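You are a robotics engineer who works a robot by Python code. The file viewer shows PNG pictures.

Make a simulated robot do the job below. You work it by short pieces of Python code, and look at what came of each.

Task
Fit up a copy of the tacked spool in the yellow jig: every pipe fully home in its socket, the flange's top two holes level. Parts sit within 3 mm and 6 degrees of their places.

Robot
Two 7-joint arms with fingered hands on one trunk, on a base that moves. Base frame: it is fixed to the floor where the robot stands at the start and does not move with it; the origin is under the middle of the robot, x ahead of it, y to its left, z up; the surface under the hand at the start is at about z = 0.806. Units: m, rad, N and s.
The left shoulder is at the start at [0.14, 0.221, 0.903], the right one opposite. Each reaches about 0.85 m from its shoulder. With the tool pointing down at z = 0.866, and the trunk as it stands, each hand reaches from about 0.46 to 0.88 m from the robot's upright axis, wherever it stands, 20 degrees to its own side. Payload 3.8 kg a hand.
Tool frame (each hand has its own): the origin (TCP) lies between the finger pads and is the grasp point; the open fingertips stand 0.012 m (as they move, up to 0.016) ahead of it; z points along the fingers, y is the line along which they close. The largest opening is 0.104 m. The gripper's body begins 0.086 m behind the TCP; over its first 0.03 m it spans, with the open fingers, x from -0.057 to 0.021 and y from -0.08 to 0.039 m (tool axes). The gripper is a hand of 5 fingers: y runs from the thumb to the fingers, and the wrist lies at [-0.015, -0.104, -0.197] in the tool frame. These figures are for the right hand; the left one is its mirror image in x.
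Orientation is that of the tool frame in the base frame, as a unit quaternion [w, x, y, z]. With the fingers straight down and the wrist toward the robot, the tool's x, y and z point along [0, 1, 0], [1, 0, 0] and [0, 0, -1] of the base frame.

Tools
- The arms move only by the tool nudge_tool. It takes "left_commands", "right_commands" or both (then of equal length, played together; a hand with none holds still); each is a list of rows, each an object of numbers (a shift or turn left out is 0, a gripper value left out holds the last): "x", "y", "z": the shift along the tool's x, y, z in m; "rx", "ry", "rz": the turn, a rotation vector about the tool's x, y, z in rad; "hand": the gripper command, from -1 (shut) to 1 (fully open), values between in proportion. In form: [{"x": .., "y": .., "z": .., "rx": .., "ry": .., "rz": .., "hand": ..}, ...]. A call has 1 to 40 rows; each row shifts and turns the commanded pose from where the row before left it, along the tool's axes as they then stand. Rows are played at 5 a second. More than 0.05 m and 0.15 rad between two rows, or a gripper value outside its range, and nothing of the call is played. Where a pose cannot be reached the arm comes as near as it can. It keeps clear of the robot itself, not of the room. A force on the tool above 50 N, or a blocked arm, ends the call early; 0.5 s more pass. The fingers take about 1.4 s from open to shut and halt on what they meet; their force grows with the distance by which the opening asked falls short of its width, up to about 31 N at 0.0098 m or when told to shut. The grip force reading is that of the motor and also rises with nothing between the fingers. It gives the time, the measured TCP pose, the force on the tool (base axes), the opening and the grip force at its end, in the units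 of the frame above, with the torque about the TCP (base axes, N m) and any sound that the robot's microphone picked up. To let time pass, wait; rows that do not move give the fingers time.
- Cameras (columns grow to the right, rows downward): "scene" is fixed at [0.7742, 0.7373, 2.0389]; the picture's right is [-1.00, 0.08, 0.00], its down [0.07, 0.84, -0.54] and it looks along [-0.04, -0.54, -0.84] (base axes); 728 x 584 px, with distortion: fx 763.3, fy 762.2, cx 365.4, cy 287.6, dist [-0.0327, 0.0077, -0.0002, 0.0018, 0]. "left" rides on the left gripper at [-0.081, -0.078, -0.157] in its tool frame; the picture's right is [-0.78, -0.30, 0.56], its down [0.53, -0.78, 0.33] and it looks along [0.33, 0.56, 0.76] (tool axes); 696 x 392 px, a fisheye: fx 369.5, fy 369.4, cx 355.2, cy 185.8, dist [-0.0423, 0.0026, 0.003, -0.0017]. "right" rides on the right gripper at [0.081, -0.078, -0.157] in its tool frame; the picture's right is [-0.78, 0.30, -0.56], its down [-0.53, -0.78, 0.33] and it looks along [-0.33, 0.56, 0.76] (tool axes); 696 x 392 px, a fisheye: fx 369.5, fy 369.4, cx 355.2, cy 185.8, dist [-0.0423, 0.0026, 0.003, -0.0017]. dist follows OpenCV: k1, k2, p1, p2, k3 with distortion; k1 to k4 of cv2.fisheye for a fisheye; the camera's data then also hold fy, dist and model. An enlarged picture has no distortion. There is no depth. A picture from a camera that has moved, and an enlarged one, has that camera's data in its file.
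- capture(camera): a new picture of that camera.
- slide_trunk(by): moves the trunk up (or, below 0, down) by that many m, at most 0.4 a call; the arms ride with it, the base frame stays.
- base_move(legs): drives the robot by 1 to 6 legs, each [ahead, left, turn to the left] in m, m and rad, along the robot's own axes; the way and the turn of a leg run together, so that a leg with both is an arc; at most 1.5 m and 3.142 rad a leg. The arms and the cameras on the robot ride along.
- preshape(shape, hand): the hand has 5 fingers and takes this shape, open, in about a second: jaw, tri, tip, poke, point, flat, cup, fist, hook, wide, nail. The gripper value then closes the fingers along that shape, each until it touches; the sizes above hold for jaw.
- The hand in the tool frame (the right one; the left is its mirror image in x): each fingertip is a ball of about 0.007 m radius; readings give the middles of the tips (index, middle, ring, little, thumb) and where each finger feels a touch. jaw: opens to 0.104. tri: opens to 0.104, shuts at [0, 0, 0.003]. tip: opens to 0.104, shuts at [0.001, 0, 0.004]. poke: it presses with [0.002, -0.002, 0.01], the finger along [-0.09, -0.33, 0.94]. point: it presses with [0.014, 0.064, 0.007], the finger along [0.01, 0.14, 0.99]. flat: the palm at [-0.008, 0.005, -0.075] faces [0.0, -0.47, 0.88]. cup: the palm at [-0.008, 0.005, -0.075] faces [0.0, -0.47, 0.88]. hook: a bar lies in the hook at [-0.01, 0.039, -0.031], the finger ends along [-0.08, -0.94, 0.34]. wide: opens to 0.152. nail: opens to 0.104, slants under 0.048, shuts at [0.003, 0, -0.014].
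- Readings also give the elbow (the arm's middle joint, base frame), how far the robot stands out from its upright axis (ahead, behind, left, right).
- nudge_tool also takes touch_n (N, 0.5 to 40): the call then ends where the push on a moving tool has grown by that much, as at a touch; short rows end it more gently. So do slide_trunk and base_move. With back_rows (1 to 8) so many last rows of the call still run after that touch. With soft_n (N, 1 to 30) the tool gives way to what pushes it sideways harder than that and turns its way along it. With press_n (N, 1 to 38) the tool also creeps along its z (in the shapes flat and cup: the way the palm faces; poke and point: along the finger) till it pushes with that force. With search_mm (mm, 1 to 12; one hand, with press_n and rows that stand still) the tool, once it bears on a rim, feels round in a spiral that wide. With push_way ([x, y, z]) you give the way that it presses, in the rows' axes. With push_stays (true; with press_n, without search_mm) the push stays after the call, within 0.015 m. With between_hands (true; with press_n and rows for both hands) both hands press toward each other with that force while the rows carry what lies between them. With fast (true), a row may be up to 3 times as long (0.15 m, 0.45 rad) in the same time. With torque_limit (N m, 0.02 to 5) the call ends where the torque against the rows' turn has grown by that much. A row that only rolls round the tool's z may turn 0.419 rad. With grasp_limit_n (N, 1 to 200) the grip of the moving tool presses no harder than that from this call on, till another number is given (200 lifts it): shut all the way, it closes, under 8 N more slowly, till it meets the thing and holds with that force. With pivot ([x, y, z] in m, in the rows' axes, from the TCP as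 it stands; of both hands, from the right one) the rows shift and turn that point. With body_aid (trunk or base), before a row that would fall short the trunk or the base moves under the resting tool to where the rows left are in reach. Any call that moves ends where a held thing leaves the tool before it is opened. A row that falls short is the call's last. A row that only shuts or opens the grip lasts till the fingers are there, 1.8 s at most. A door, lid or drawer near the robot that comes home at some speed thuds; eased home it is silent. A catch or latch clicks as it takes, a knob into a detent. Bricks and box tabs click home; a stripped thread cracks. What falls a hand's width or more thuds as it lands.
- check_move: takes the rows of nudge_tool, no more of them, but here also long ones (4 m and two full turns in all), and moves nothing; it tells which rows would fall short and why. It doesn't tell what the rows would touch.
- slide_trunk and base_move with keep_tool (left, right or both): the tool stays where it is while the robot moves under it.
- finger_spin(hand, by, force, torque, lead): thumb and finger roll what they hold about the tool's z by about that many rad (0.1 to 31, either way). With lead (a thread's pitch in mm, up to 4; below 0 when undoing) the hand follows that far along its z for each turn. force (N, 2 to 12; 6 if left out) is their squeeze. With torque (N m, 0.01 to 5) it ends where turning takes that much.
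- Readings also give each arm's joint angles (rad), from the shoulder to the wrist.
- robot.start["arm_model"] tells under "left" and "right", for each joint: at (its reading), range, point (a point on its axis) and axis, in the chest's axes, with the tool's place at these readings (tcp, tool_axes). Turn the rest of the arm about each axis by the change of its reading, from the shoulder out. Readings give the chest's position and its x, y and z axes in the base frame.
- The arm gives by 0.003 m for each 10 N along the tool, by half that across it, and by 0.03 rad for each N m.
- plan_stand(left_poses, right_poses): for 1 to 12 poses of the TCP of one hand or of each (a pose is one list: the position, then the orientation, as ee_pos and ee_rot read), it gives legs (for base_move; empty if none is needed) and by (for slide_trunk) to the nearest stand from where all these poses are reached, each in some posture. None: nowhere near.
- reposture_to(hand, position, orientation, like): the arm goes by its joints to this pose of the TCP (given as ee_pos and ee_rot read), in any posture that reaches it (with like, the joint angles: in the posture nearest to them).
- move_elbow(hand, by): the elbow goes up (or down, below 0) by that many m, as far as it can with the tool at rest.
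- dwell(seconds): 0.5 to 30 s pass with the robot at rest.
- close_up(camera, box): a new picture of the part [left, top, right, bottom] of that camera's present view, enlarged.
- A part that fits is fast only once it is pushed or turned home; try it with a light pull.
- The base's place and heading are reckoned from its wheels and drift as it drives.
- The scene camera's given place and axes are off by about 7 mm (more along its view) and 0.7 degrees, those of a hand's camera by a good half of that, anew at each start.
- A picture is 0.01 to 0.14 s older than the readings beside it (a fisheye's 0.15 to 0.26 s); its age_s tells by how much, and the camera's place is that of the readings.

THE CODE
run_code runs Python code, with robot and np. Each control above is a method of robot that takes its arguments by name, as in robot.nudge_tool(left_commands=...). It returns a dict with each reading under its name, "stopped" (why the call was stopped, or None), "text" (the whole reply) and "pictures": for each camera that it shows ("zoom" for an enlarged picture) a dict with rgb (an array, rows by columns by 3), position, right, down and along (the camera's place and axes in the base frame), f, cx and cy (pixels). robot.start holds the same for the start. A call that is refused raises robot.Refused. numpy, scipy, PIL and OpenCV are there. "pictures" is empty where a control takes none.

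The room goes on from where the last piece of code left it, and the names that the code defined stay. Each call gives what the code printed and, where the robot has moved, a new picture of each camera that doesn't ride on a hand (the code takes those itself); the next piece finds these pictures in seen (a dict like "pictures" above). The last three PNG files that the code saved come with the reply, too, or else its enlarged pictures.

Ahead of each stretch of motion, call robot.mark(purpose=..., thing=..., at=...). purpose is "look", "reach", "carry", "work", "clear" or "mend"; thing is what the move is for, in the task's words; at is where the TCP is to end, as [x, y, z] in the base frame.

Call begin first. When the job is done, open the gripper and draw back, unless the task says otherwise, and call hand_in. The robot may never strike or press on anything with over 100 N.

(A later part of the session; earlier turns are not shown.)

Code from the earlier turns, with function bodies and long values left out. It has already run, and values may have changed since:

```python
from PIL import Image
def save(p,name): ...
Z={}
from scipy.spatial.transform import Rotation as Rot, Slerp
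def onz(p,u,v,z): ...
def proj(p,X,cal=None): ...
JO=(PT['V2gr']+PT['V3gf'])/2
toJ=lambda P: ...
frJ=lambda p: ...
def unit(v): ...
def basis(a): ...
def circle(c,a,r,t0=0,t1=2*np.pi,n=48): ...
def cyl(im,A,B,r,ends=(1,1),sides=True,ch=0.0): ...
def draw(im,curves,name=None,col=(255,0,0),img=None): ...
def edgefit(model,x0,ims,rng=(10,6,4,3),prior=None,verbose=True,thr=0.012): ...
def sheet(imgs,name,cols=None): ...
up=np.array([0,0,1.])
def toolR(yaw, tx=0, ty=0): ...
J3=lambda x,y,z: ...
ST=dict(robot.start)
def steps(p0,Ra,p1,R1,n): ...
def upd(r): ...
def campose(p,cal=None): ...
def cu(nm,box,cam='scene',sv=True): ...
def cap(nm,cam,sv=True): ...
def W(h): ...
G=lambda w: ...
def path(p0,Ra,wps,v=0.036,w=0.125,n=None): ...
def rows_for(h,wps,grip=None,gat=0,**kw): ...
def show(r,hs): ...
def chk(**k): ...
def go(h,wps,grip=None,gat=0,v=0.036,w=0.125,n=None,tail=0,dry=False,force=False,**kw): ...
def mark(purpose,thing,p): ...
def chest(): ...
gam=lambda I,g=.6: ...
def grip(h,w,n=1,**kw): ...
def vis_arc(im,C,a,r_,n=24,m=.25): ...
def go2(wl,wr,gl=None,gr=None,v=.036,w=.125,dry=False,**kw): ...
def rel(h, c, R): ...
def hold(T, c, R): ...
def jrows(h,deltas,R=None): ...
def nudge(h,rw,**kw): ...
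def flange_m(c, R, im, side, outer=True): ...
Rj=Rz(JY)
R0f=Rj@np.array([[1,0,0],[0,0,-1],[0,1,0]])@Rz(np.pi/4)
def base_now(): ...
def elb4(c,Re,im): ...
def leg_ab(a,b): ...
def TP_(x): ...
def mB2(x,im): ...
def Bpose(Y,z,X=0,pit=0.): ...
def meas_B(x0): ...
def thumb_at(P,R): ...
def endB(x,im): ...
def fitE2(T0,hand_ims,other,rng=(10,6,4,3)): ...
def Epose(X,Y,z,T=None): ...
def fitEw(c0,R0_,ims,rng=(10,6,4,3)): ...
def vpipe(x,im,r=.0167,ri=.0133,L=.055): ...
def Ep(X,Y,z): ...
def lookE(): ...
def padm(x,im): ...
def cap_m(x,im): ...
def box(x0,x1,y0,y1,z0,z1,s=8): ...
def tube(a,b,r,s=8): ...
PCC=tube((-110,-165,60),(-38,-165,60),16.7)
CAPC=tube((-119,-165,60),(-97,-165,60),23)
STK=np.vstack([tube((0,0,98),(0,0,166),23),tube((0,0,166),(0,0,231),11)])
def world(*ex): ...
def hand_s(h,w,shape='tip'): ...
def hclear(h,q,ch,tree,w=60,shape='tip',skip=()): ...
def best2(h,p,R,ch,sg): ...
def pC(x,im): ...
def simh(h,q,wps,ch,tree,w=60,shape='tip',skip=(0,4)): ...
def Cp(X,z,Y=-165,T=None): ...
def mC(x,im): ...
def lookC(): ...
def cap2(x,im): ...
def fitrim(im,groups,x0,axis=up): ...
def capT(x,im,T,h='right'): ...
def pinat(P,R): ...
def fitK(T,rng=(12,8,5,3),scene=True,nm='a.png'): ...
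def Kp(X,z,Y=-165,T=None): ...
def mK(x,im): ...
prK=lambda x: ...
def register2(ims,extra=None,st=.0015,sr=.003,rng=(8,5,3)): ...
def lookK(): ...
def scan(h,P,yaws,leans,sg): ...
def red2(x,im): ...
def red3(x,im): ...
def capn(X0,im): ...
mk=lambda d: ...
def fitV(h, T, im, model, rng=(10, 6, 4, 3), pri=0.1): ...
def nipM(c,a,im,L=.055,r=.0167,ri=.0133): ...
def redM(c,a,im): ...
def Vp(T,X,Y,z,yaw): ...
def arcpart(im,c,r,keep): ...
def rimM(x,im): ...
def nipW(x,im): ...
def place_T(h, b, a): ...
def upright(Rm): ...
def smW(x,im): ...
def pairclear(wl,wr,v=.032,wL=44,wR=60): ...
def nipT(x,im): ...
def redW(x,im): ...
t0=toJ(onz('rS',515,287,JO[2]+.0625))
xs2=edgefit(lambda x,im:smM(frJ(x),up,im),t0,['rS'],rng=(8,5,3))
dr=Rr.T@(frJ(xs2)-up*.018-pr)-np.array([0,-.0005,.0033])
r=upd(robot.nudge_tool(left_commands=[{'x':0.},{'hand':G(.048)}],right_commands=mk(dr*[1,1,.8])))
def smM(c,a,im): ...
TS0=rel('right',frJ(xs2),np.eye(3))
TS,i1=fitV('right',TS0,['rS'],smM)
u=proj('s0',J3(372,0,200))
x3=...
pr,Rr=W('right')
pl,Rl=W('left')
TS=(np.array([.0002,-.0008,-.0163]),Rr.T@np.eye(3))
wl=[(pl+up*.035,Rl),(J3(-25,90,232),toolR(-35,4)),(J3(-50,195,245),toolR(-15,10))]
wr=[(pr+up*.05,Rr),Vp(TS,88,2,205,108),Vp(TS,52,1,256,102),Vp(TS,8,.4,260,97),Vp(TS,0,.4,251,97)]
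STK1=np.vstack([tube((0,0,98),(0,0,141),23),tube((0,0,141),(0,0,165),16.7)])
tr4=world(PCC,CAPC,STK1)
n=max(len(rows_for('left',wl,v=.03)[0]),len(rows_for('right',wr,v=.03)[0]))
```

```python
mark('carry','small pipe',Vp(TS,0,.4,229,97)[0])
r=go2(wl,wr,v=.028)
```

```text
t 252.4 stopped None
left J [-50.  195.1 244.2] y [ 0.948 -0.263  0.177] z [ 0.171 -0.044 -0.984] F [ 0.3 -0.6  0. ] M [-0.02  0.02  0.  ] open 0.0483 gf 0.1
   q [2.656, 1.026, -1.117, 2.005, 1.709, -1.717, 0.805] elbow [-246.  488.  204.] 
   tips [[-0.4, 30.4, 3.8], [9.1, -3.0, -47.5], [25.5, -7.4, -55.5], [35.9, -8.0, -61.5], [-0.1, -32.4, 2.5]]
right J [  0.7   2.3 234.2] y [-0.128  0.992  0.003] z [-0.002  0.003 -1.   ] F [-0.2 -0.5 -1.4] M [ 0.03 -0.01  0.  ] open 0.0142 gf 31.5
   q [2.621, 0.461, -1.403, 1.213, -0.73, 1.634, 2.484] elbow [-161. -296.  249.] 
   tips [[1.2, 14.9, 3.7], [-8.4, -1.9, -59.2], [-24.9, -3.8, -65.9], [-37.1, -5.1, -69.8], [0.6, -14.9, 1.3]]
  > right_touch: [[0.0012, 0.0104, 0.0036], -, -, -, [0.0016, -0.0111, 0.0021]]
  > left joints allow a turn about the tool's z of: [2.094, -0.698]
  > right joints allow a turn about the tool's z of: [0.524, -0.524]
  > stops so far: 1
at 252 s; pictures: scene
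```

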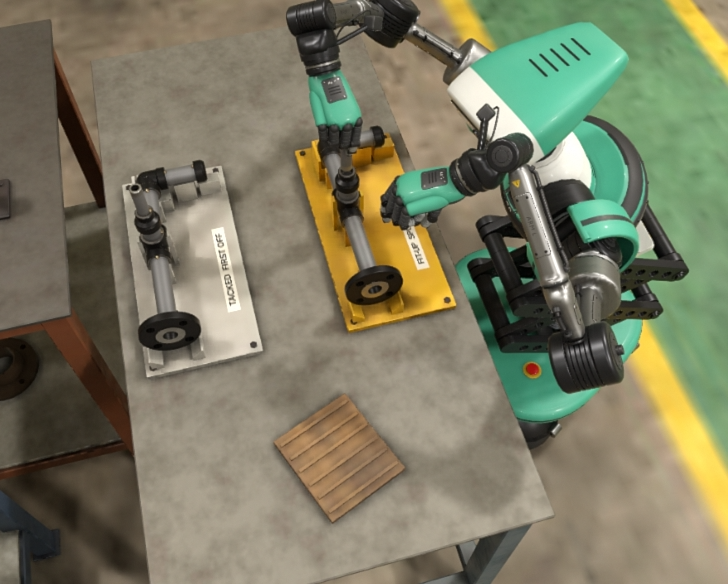

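```python
cap('l22','left');cap('r22','right');u=proj('s0',J3(0,0,180));cu('sV',[u[0]-28,u[1]-26,u[0]+28,u[1]+24]);
```

```text
at 252 s; pictures: l22.png, r22.png, sV.png
```

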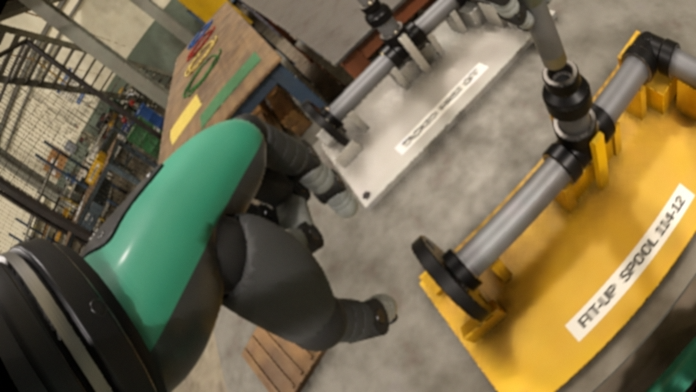

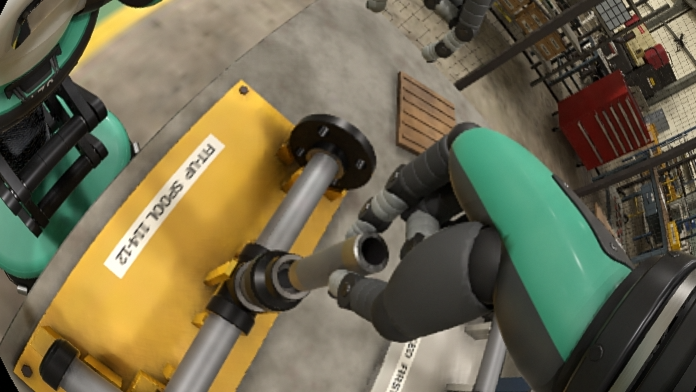

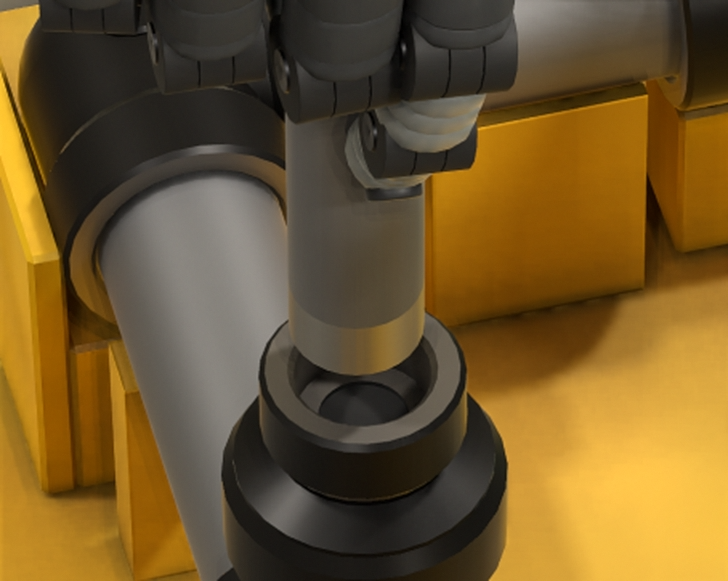

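```python
cu('rV',[250,210,400,330],'right',sv=False);cu('lV',[510,5,610,115],'left',sv=False)
RIM=J3(0,.4,165.2)
def rim2(x,im):
    c=RIM+x[:3];o,_=campose(Z[im]);v=unit((o-RIM)*[1,1,0]);w=np.cross(up,v);t=np.radians(np.linspace(-105,105,40));E=np.outer(np.cos(t),v)+np.outer(np.sin(t),w)
    return [c+.01565*E,c+.012*E,vis_arc(im,c-up*.0245,up,.0229,m=.4)]
ims=['rV','lV','sV']
for im in ims:
    Z[im].pop('true',None);o,Rc=campose(Z[im]);d=unit(RIM-o);e1,e2=basis(d)
    x=edgefit(lambda x,im:rim2(x[0]*e1+x[1]*e2,im),[1e-5,1e-5],[im],rng=(14,10,6,4,3));sh=x[0]*e1+x[1]*e2;print(im,(sh@Rj*1e3).round(1));Z[im]['true']=(o-sh,Rc)
def smB(x,im):
    b=frJ(x[:3]);a=Rj@unit([x[3],x[4],1]);c=b+a*.075
    o=cyl(im,b,b+a*.038,.01065,ends=(1,0),ch=.0008)+[vis_arc(im,b+a*.012,a,.01065,m=.4)]
    if im[0]=='r': o+=[circle(c,a,.0098),circle(c,a,.0072)]
    return o
pr,Rr=W('right');b=toJ(pr+Rr@TS[0]-up*.075);print(b*1e3)
x1=edgefit(smB,np.r_[b,1e-4,1e-4],['lV','sV'],rng=(14,10,6,4,3));print('bottom',x1*1e3)
sheet([gam(draw(i,smB(x1,i)+rim2(np.zeros(3),i))) for i in ims[:2]],'a.png');Image.fromarray(gam(draw('sV',smB(x1,'sV')+rim2(np.zeros(3),'sV')))).save('b.png')
```

```text
edgefit n 104 med 0.27 inl 1.0
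rV [-1.1 -0.3 -0.5]
  edgefit n 104 med 0.29 inl 0.99
lV [ 0.4  1.  -0.4]
  edgefit n 99 med 0.25 inl 0.98
sV [ 0.6 -0.  -0.1]
[  0.6237   1.4048 175.4974]
  edgefit n 173 med 0.5 inl 0.72
bottom [  0.9174   0.8466 175.8547  -1.6596  17.2302]
at 252 s; pictures: a.png, b.png
```

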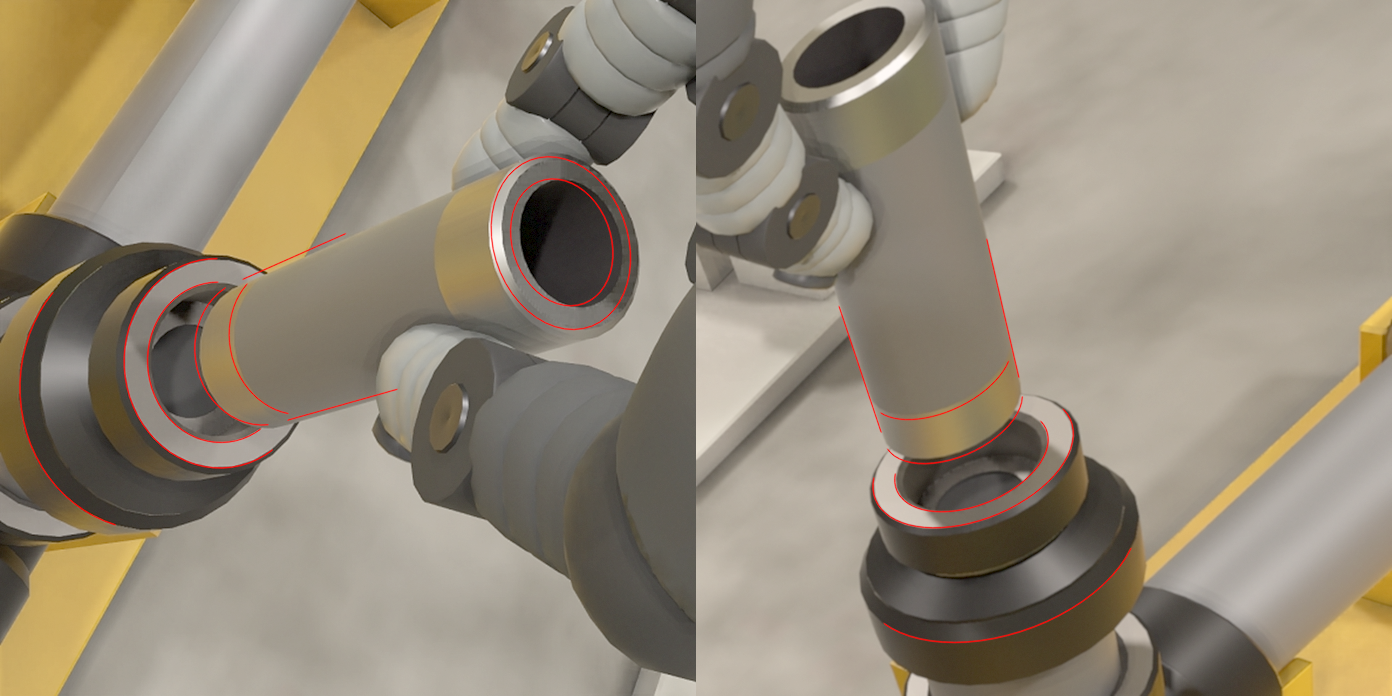

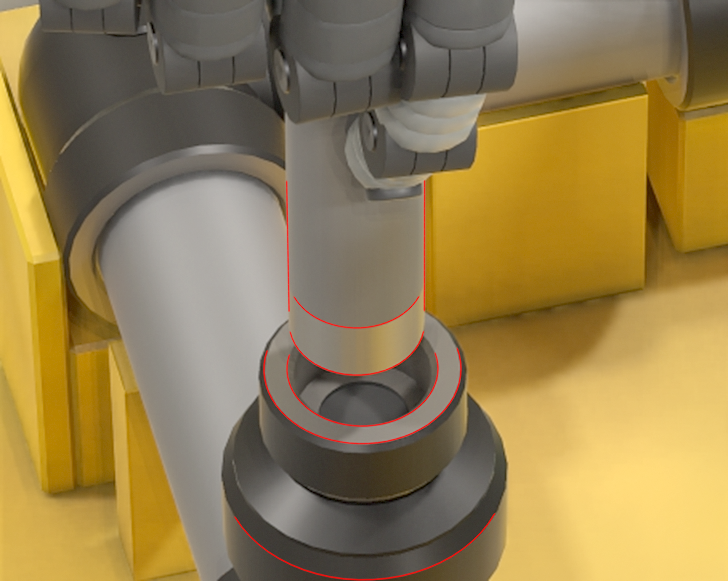

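```python
TSb,Rm=place_T('right',J3(1.05,.8,176.1),Rj@unit([0,.016,1]));Ru=upright(Rm)
p,R=W('right');a=hold(TSb,J3(0,.4,168),Ru)
mark('work','small pipe',hold(TSb,J3(0,.4,154.5),Ru)[0])
rw=steps(p,R,*a,2)+jrows('right',[(0,0,-1.7)]*3+[(0,0,-2.3)]*5,R=a[1])
r=nudge('right',rw,touch_n=8)
p,R=W('right');print('bottom',toJ(p+R@TSb[0])*1e3)
u=proj('s0',J3(0,0,180));cu('sV',[u[0]-28,u[1]-26,u[0]+28,u[1]+24],sv=False);cu('lV',[510,5,610,115],'left',sv=False);sheet([gam(Z['sV']['rgb']),gam(Z['lV']['rgb'])],'a.png')
```

```text
t 254.7 stopped None
right J [ -1.2   0.6 212.3] y [-0.126  0.992  0.018] z [ 0.003  0.018 -1.   ] F [ 0.8 -0.4  4.6] M [ 0.03  0.03 -0.02] open 0.0142 gf 30.9
   q [2.581, 0.515, -1.407, 1.312, -0.74, 1.569, 2.487] elbow [-164. -314.  238.] 
   tips [[1.2, 14.9, 3.7], [-8.4, -1.9, -59.2], [-24.9, -3.8, -65.9], [-37.1, -5.1, -69.8], [0.6, -14.9, 1.3]]
  > right_touch: [[0.0004, 0.0091, 0.0042], -, -, -, [0.0005, -0.0109, 0.0019]]
  > right joints allow a turn about the tool's z of: [0.524, -0.698]
  > stops so far: 1
bottom [ -0.577    0.016  154.1923]
at 255 s; pictures: scene, a.png
```

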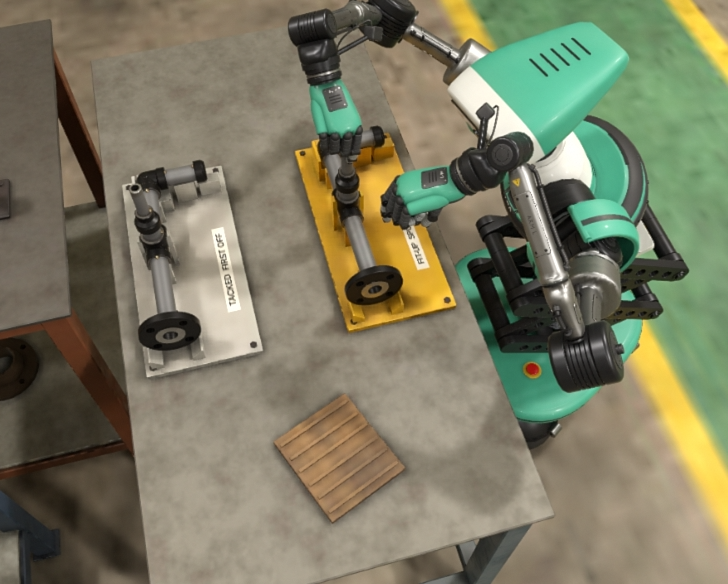

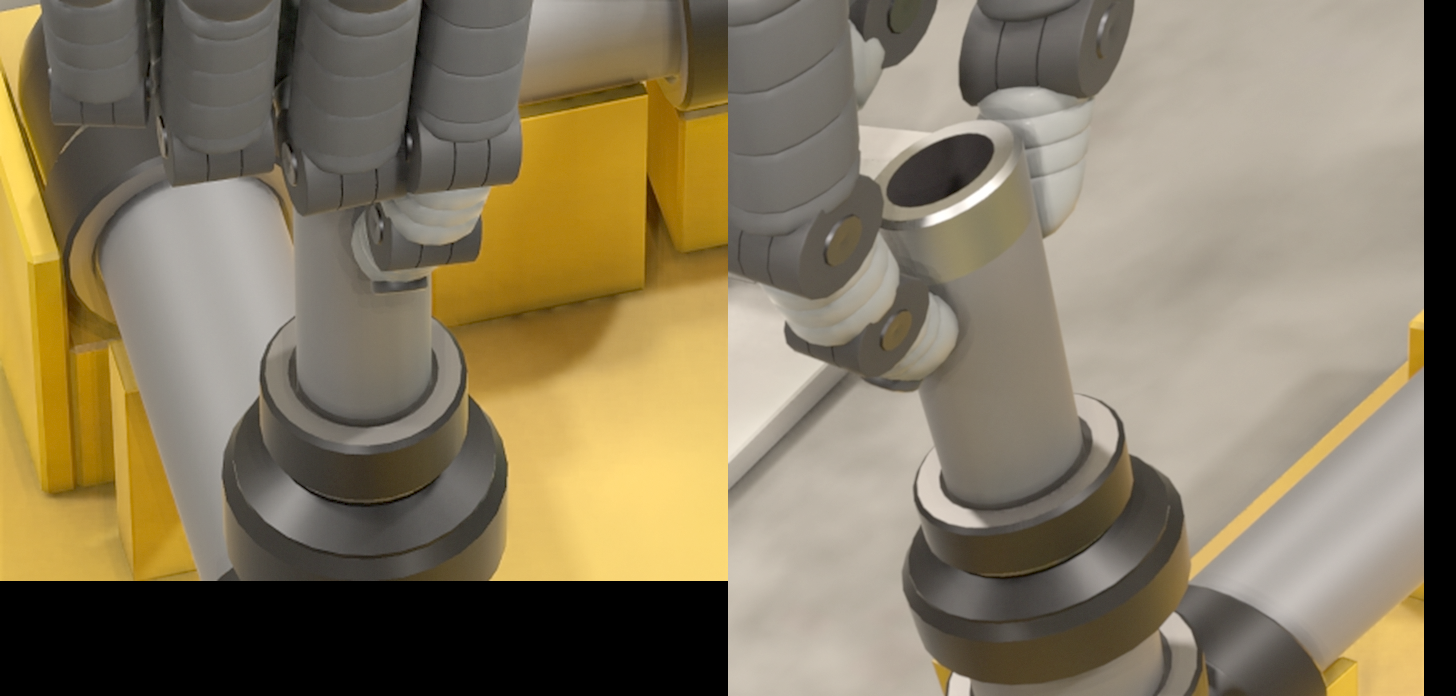

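```python
pr,Rr=W('right');end=(J3(-75,-260,255),toolR(75,6))
wr=[(pr+up*.05,Rr),(J3(-25,-90,272),toolR(88,3)),end]
tr5=world(PCC,CAPC,STK)
simh('right',ST['right_joint angles'],wr,chest(),tr5,60,skip=())
if go('right',wr,dry=True) is None:
    mark('clear','small pipe',end[0])
    grip('right',.046)
    pr,Rr=W('right');wr[0]=(pr+up*.05,Rr)
    go('right',wr,grip=.085,gat=3,v=.03)
```

```text
marg 0.18(J6) clear (7, 13) at 0/19 err 0 q [2.73, 1.19, -1.35, 1.5, -0.73, 1.83, 2.61] el [-292.0, -452.0, 187.0] [7, 14, 28, 30, 58, 89, 121, 156, 176, 178]
CHECK 11 every row is in reach
t 256.8 stopped None
right J [ -0.6   1.5 212.1] y [-0.128  0.992  0.016] z [ 0.001  0.016 -1.   ] F [0.2 0.1 0.2] M [-0.04 -0.01  0.  ] open 0.0459 gf 0.0
   q [2.583, 0.513, -1.407, 1.309, -0.742, 1.573, 2.487] elbow [-164. -309.  237.] 
   tips [[0.0, 29.7, 3.2], [-9.1, -4.5, -47.7], [-25.2, -6.8, -55.9], [-36.5, -7.5, -62.8], [0.1, -30.6, 3.8]]
  > left_mean force: [-0.2, 0.02, 0.0]
  > right_mean force: [-0.21, -0.13, 0.46]
  > right joints allow a turn about the tool's z of: [0.524, -0.698]
  > stops so far: 1
t 259.7 stopped None
right J [ -74.4 -260.9  252.2] y [0.259 0.96  0.105] z [ 0.023  0.103 -0.994] F [-0.6  0.   0. ] M [ 0.01 -0.01 -0.02] open 0.0858 gf 0.1
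   q [2.69, 1.196, -1.316, 1.511, -0.738, 1.834, 2.615] elbow [-292. -453.  186.] 
   tips [[0.6, 48.6, 3.9], [-9.1, -4.5, -47.7], [-25.3, -7.2, -55.2], [-35.5, -9.2, -60.7], [0.4, -51.3, 2.5]]
  > right joints allow a turn about the tool's z of: [0.349, -0.524]
  > stops so far: 1
   err [ 0.6 -0.9 -2.8] rot [ 0.11  0.24 -0.07]
at 260 s; pictures: scene
```

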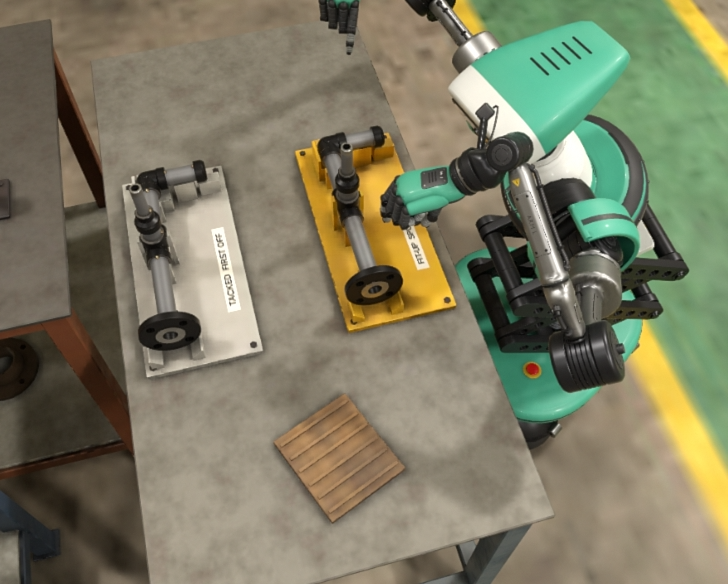

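```python
out={}
for nm,X0 in(('mine',0),('ref',372)):
    u=proj('s0',J3(X0,192,60));cu('f'+nm,[u[0]-40,u[1]-36,u[0]+40,u[1]+36],sv=False)
    def fm(x,im): return flange_m(frJ([x[0],x[1],.06]),Rot.from_rotvec(Rj@x[2:5]).as_matrix()@R0f,im,-1)
    x=edgefit(fm,[X0/1e3,.1845,1e-4,1e-4,1e-4],['f'+nm],rng=(10,6,4,3),verbose=False);print(nm,'flange X,Y',(x[:2]*1e3-[X0,0]).round(1),'tilt,roll,yaw',np.degrees(x[2:]).round(1))
    out['f'+nm]=gam(draw('f'+nm,fm(x,'f'+nm)))
    u=proj('s0',J3(X0,0,165));cu('v'+nm,[u[0]-45,u[1]-45,u[0]+45,u[1]+50],sv=False)
    tm=lambda x,im:[circle(frJ([x[0],0,x[1]]),up,.0098),circle(frJ([x[0],0,x[1]]),up,.0072)]
    x=edgefit(tm,[X0/1e3+.0005,.229],['v'+nm],rng=(8,5,3),verbose=False);print(nm,'small top X,z (Y=0)',(x*1e3-[X0,0]).round(1))
    rm=lambda x,im:[o for i,o in enumerate(redW([x[0],0,x[1],0,0],im)) if i not in(3,4)]
    y=edgefit(rm,[X0/1e3+.0005,.1253],['v'+nm],rng=(6,4,3),verbose=False);print(nm,'reducer X,z',(y*1e3-[X0,0]).round(1))
    out['v'+nm]=gam(draw('v'+nm,tm(x,'v'+nm)+rm(y,'v'+nm)))
sheet([out['fmine'],out['fref']],'a.png');sheet([out['vmine'],out['vref']],'b.png')
cu('sAll',[100,110,470,400]);
```

```text
mine flange X,Y [  0.4 185.5] tilt,roll,yaw [0.1 0.  0.1]
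mine small top X,z (Y=0) [  0.4 228.5]
mine reducer X,z [  0.5 125. ]
ref flange X,Y [  0.4 185.5] tilt,roll,yaw [0.  0.1 0. ]
ref small top X,z (Y=0) [  0.8 229.3]
ref reducer X,z [  0.6 125.4]
at 260 s; pictures: a.png, b.png, sAll.png
```

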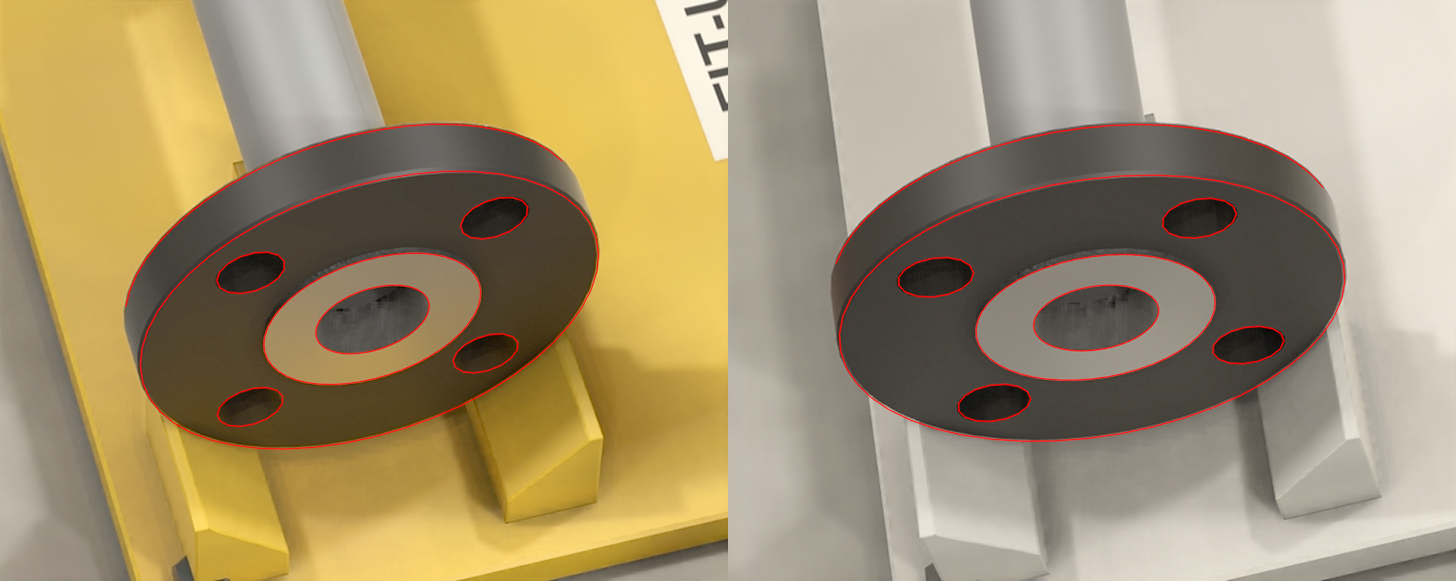

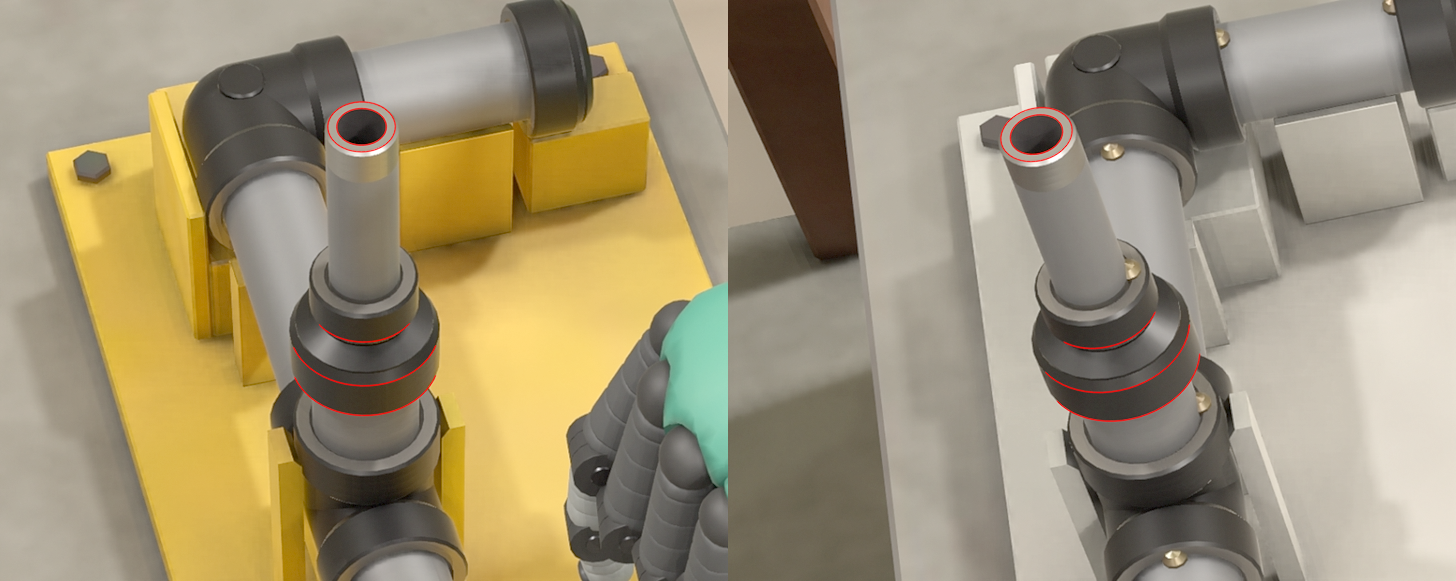

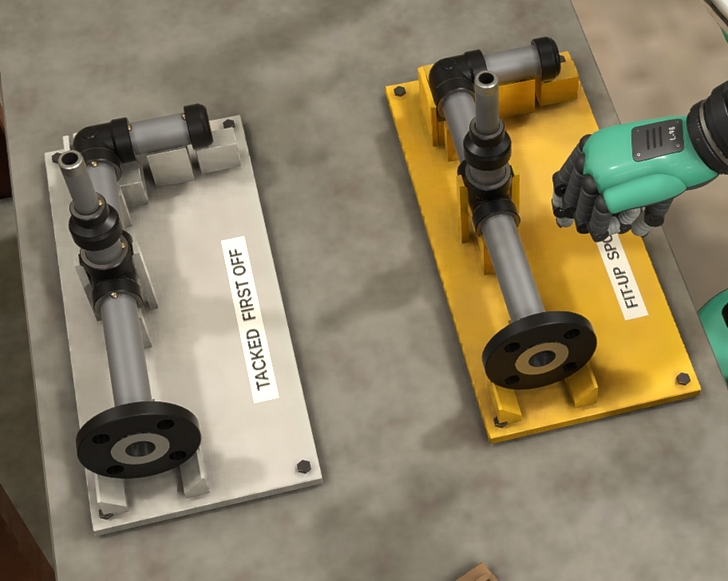

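```python
cap('l23','left',False);cap('r23','right',False)
def zz(nm,cam,full,P,r): 
    u=proj(full,J3(*P));u=np.clip(u,[r,r],[696-r,392-r]);cu(nm,[u[0]-r,u[1]-r,u[0]+r,u[1]+r],cam,sv=False);return gam(Z[nm]['rgb'],.7)
sheet([zz('z1','left','l23',(0,170,65),55),zz('z2','left','l23',(0,10,140),85)],'a.png')
sheet([zz('z3','right','r23',(-55,-160,60),85),zz('z4','right','r23',(0,0,130),80)],'b.png')
save(Z['r23'],'c.png')
```

```text
at 260 s; pictures: a.png, b.png, c.png
```

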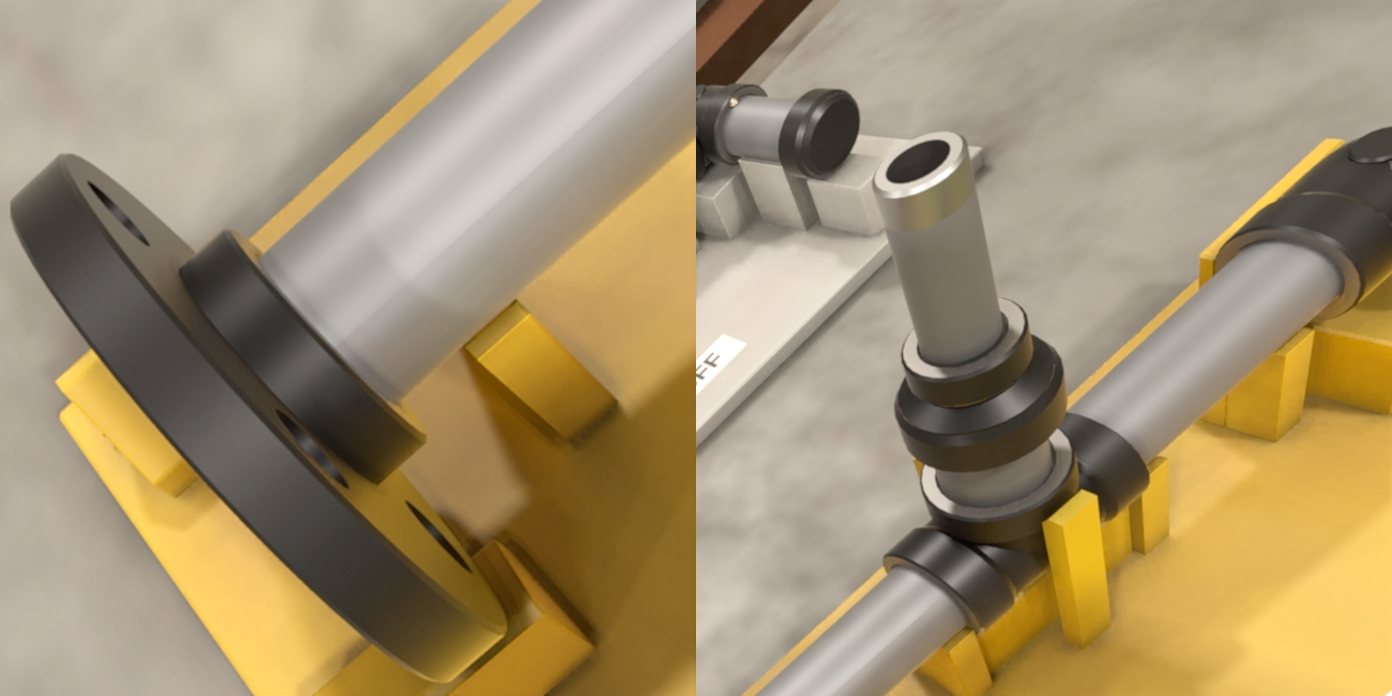

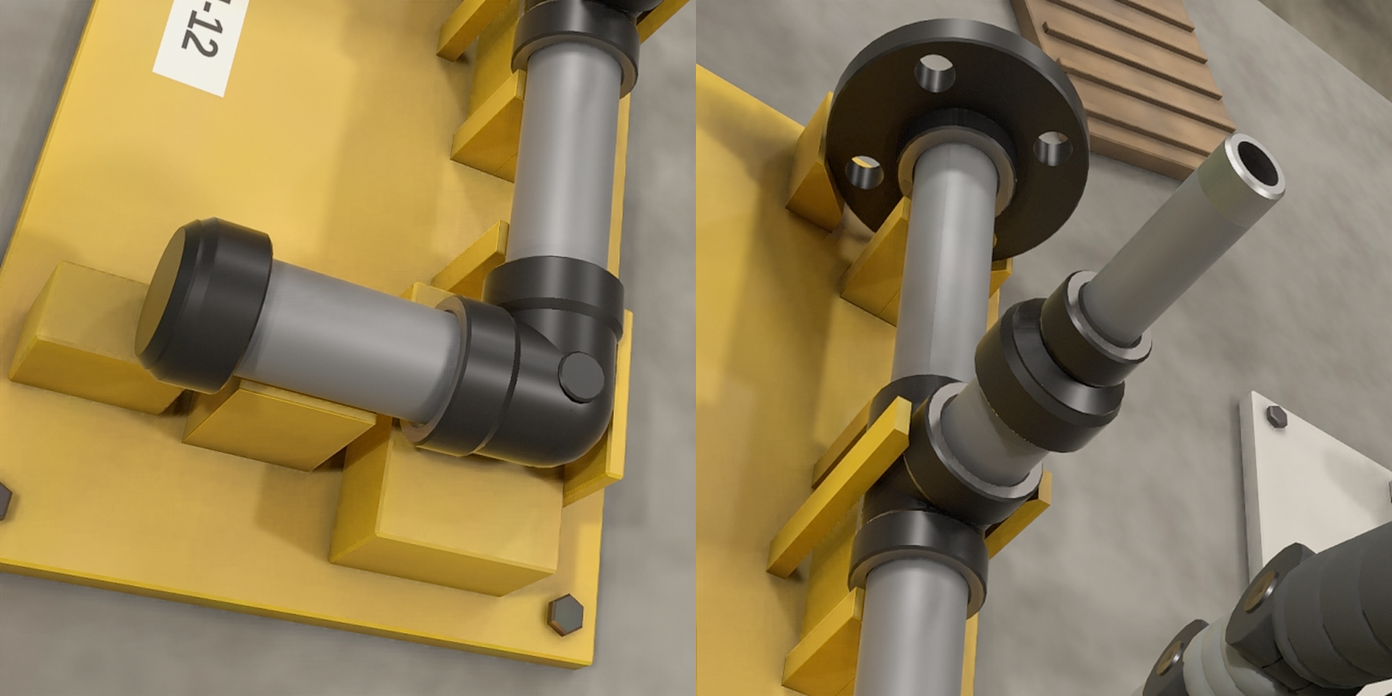

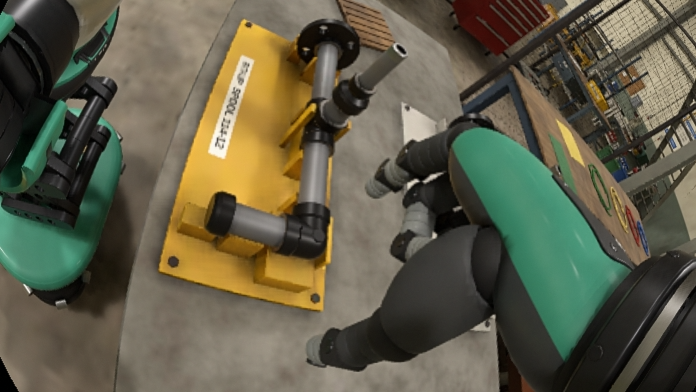

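```python
pl,Rl=W('left');tg=J3(-110,290,250)
a,_=rows_for('left',[(tg,Rl)],.104,0);b=[{'hand':1.}]+[{'x':0.}]*(len(a)-1)
t=chk(left_commands=a,right_commands=b);print(t)
if t.startswith('every row'):
    mark('clear','spool',tg)
    r=upd(robot.nudge_tool(left_commands=a,right_commands=b));show(r,['left','right'])
cu('sAll',[100,110,470,400]);
```

```text
every row is in reach
t 261.0 stopped None
left J [-109.9  290.8  250.2] y [ 0.95  -0.258  0.176] z [ 0.17  -0.044 -0.984] F [ 0.6 -0.7  0.2] M [-0.01 -0.03 -0.04] open 0.0975 gf 0.0
   q [2.653, 1.326, -0.974, 2.063, 1.864, -1.82, 0.621] elbow [-315.  528.  167.] 
   tips [[-0.2, 58.4, 1.7], [9.1, -3.0, -47.5], [25.5, -7.4, -55.5], [35.9, -8.0, -61.5], [0.5, -60.3, 2.4]]
right J [ -74.6 -260.5  253.5] y [0.258 0.961 0.103] z [ 0.022  0.1   -0.995] F [ 0.2 -0.4  0.4] M [ 0.02 -0.01 -0.03] open 0.0937 gf 0.1
   q [2.691, 1.194, -1.316, 1.51, -0.738, 1.834, 2.615] elbow [-290. -454.  184.] 
   tips [[0.7, 53.9, 3.3], [-9.1, -4.5, -47.7], [-25.3, -7.2, -55.2], [-35.5, -9.2, -60.7], [-0.3, -60.0, 1.4]]
  > left joints allow a turn about the tool's z of: [1.745, -0.524]
  > right joints allow a turn about the tool's z of: [0.349, -0.524]
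  > stops so far: 1
at 262 s; pictures: scene, sAll.png
```

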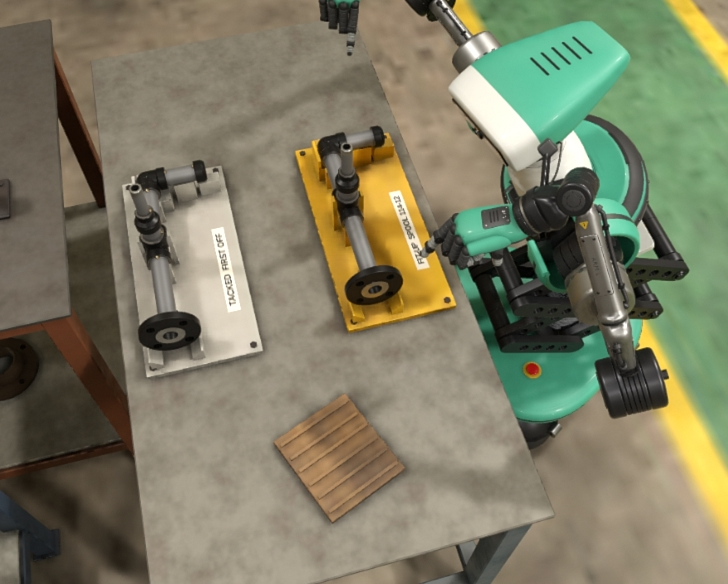

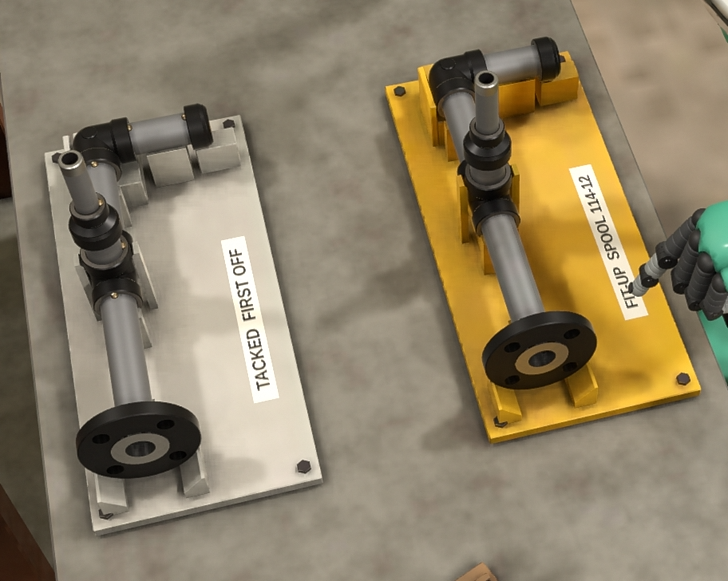

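Request:
hand_in()

```text
Handed in.
```

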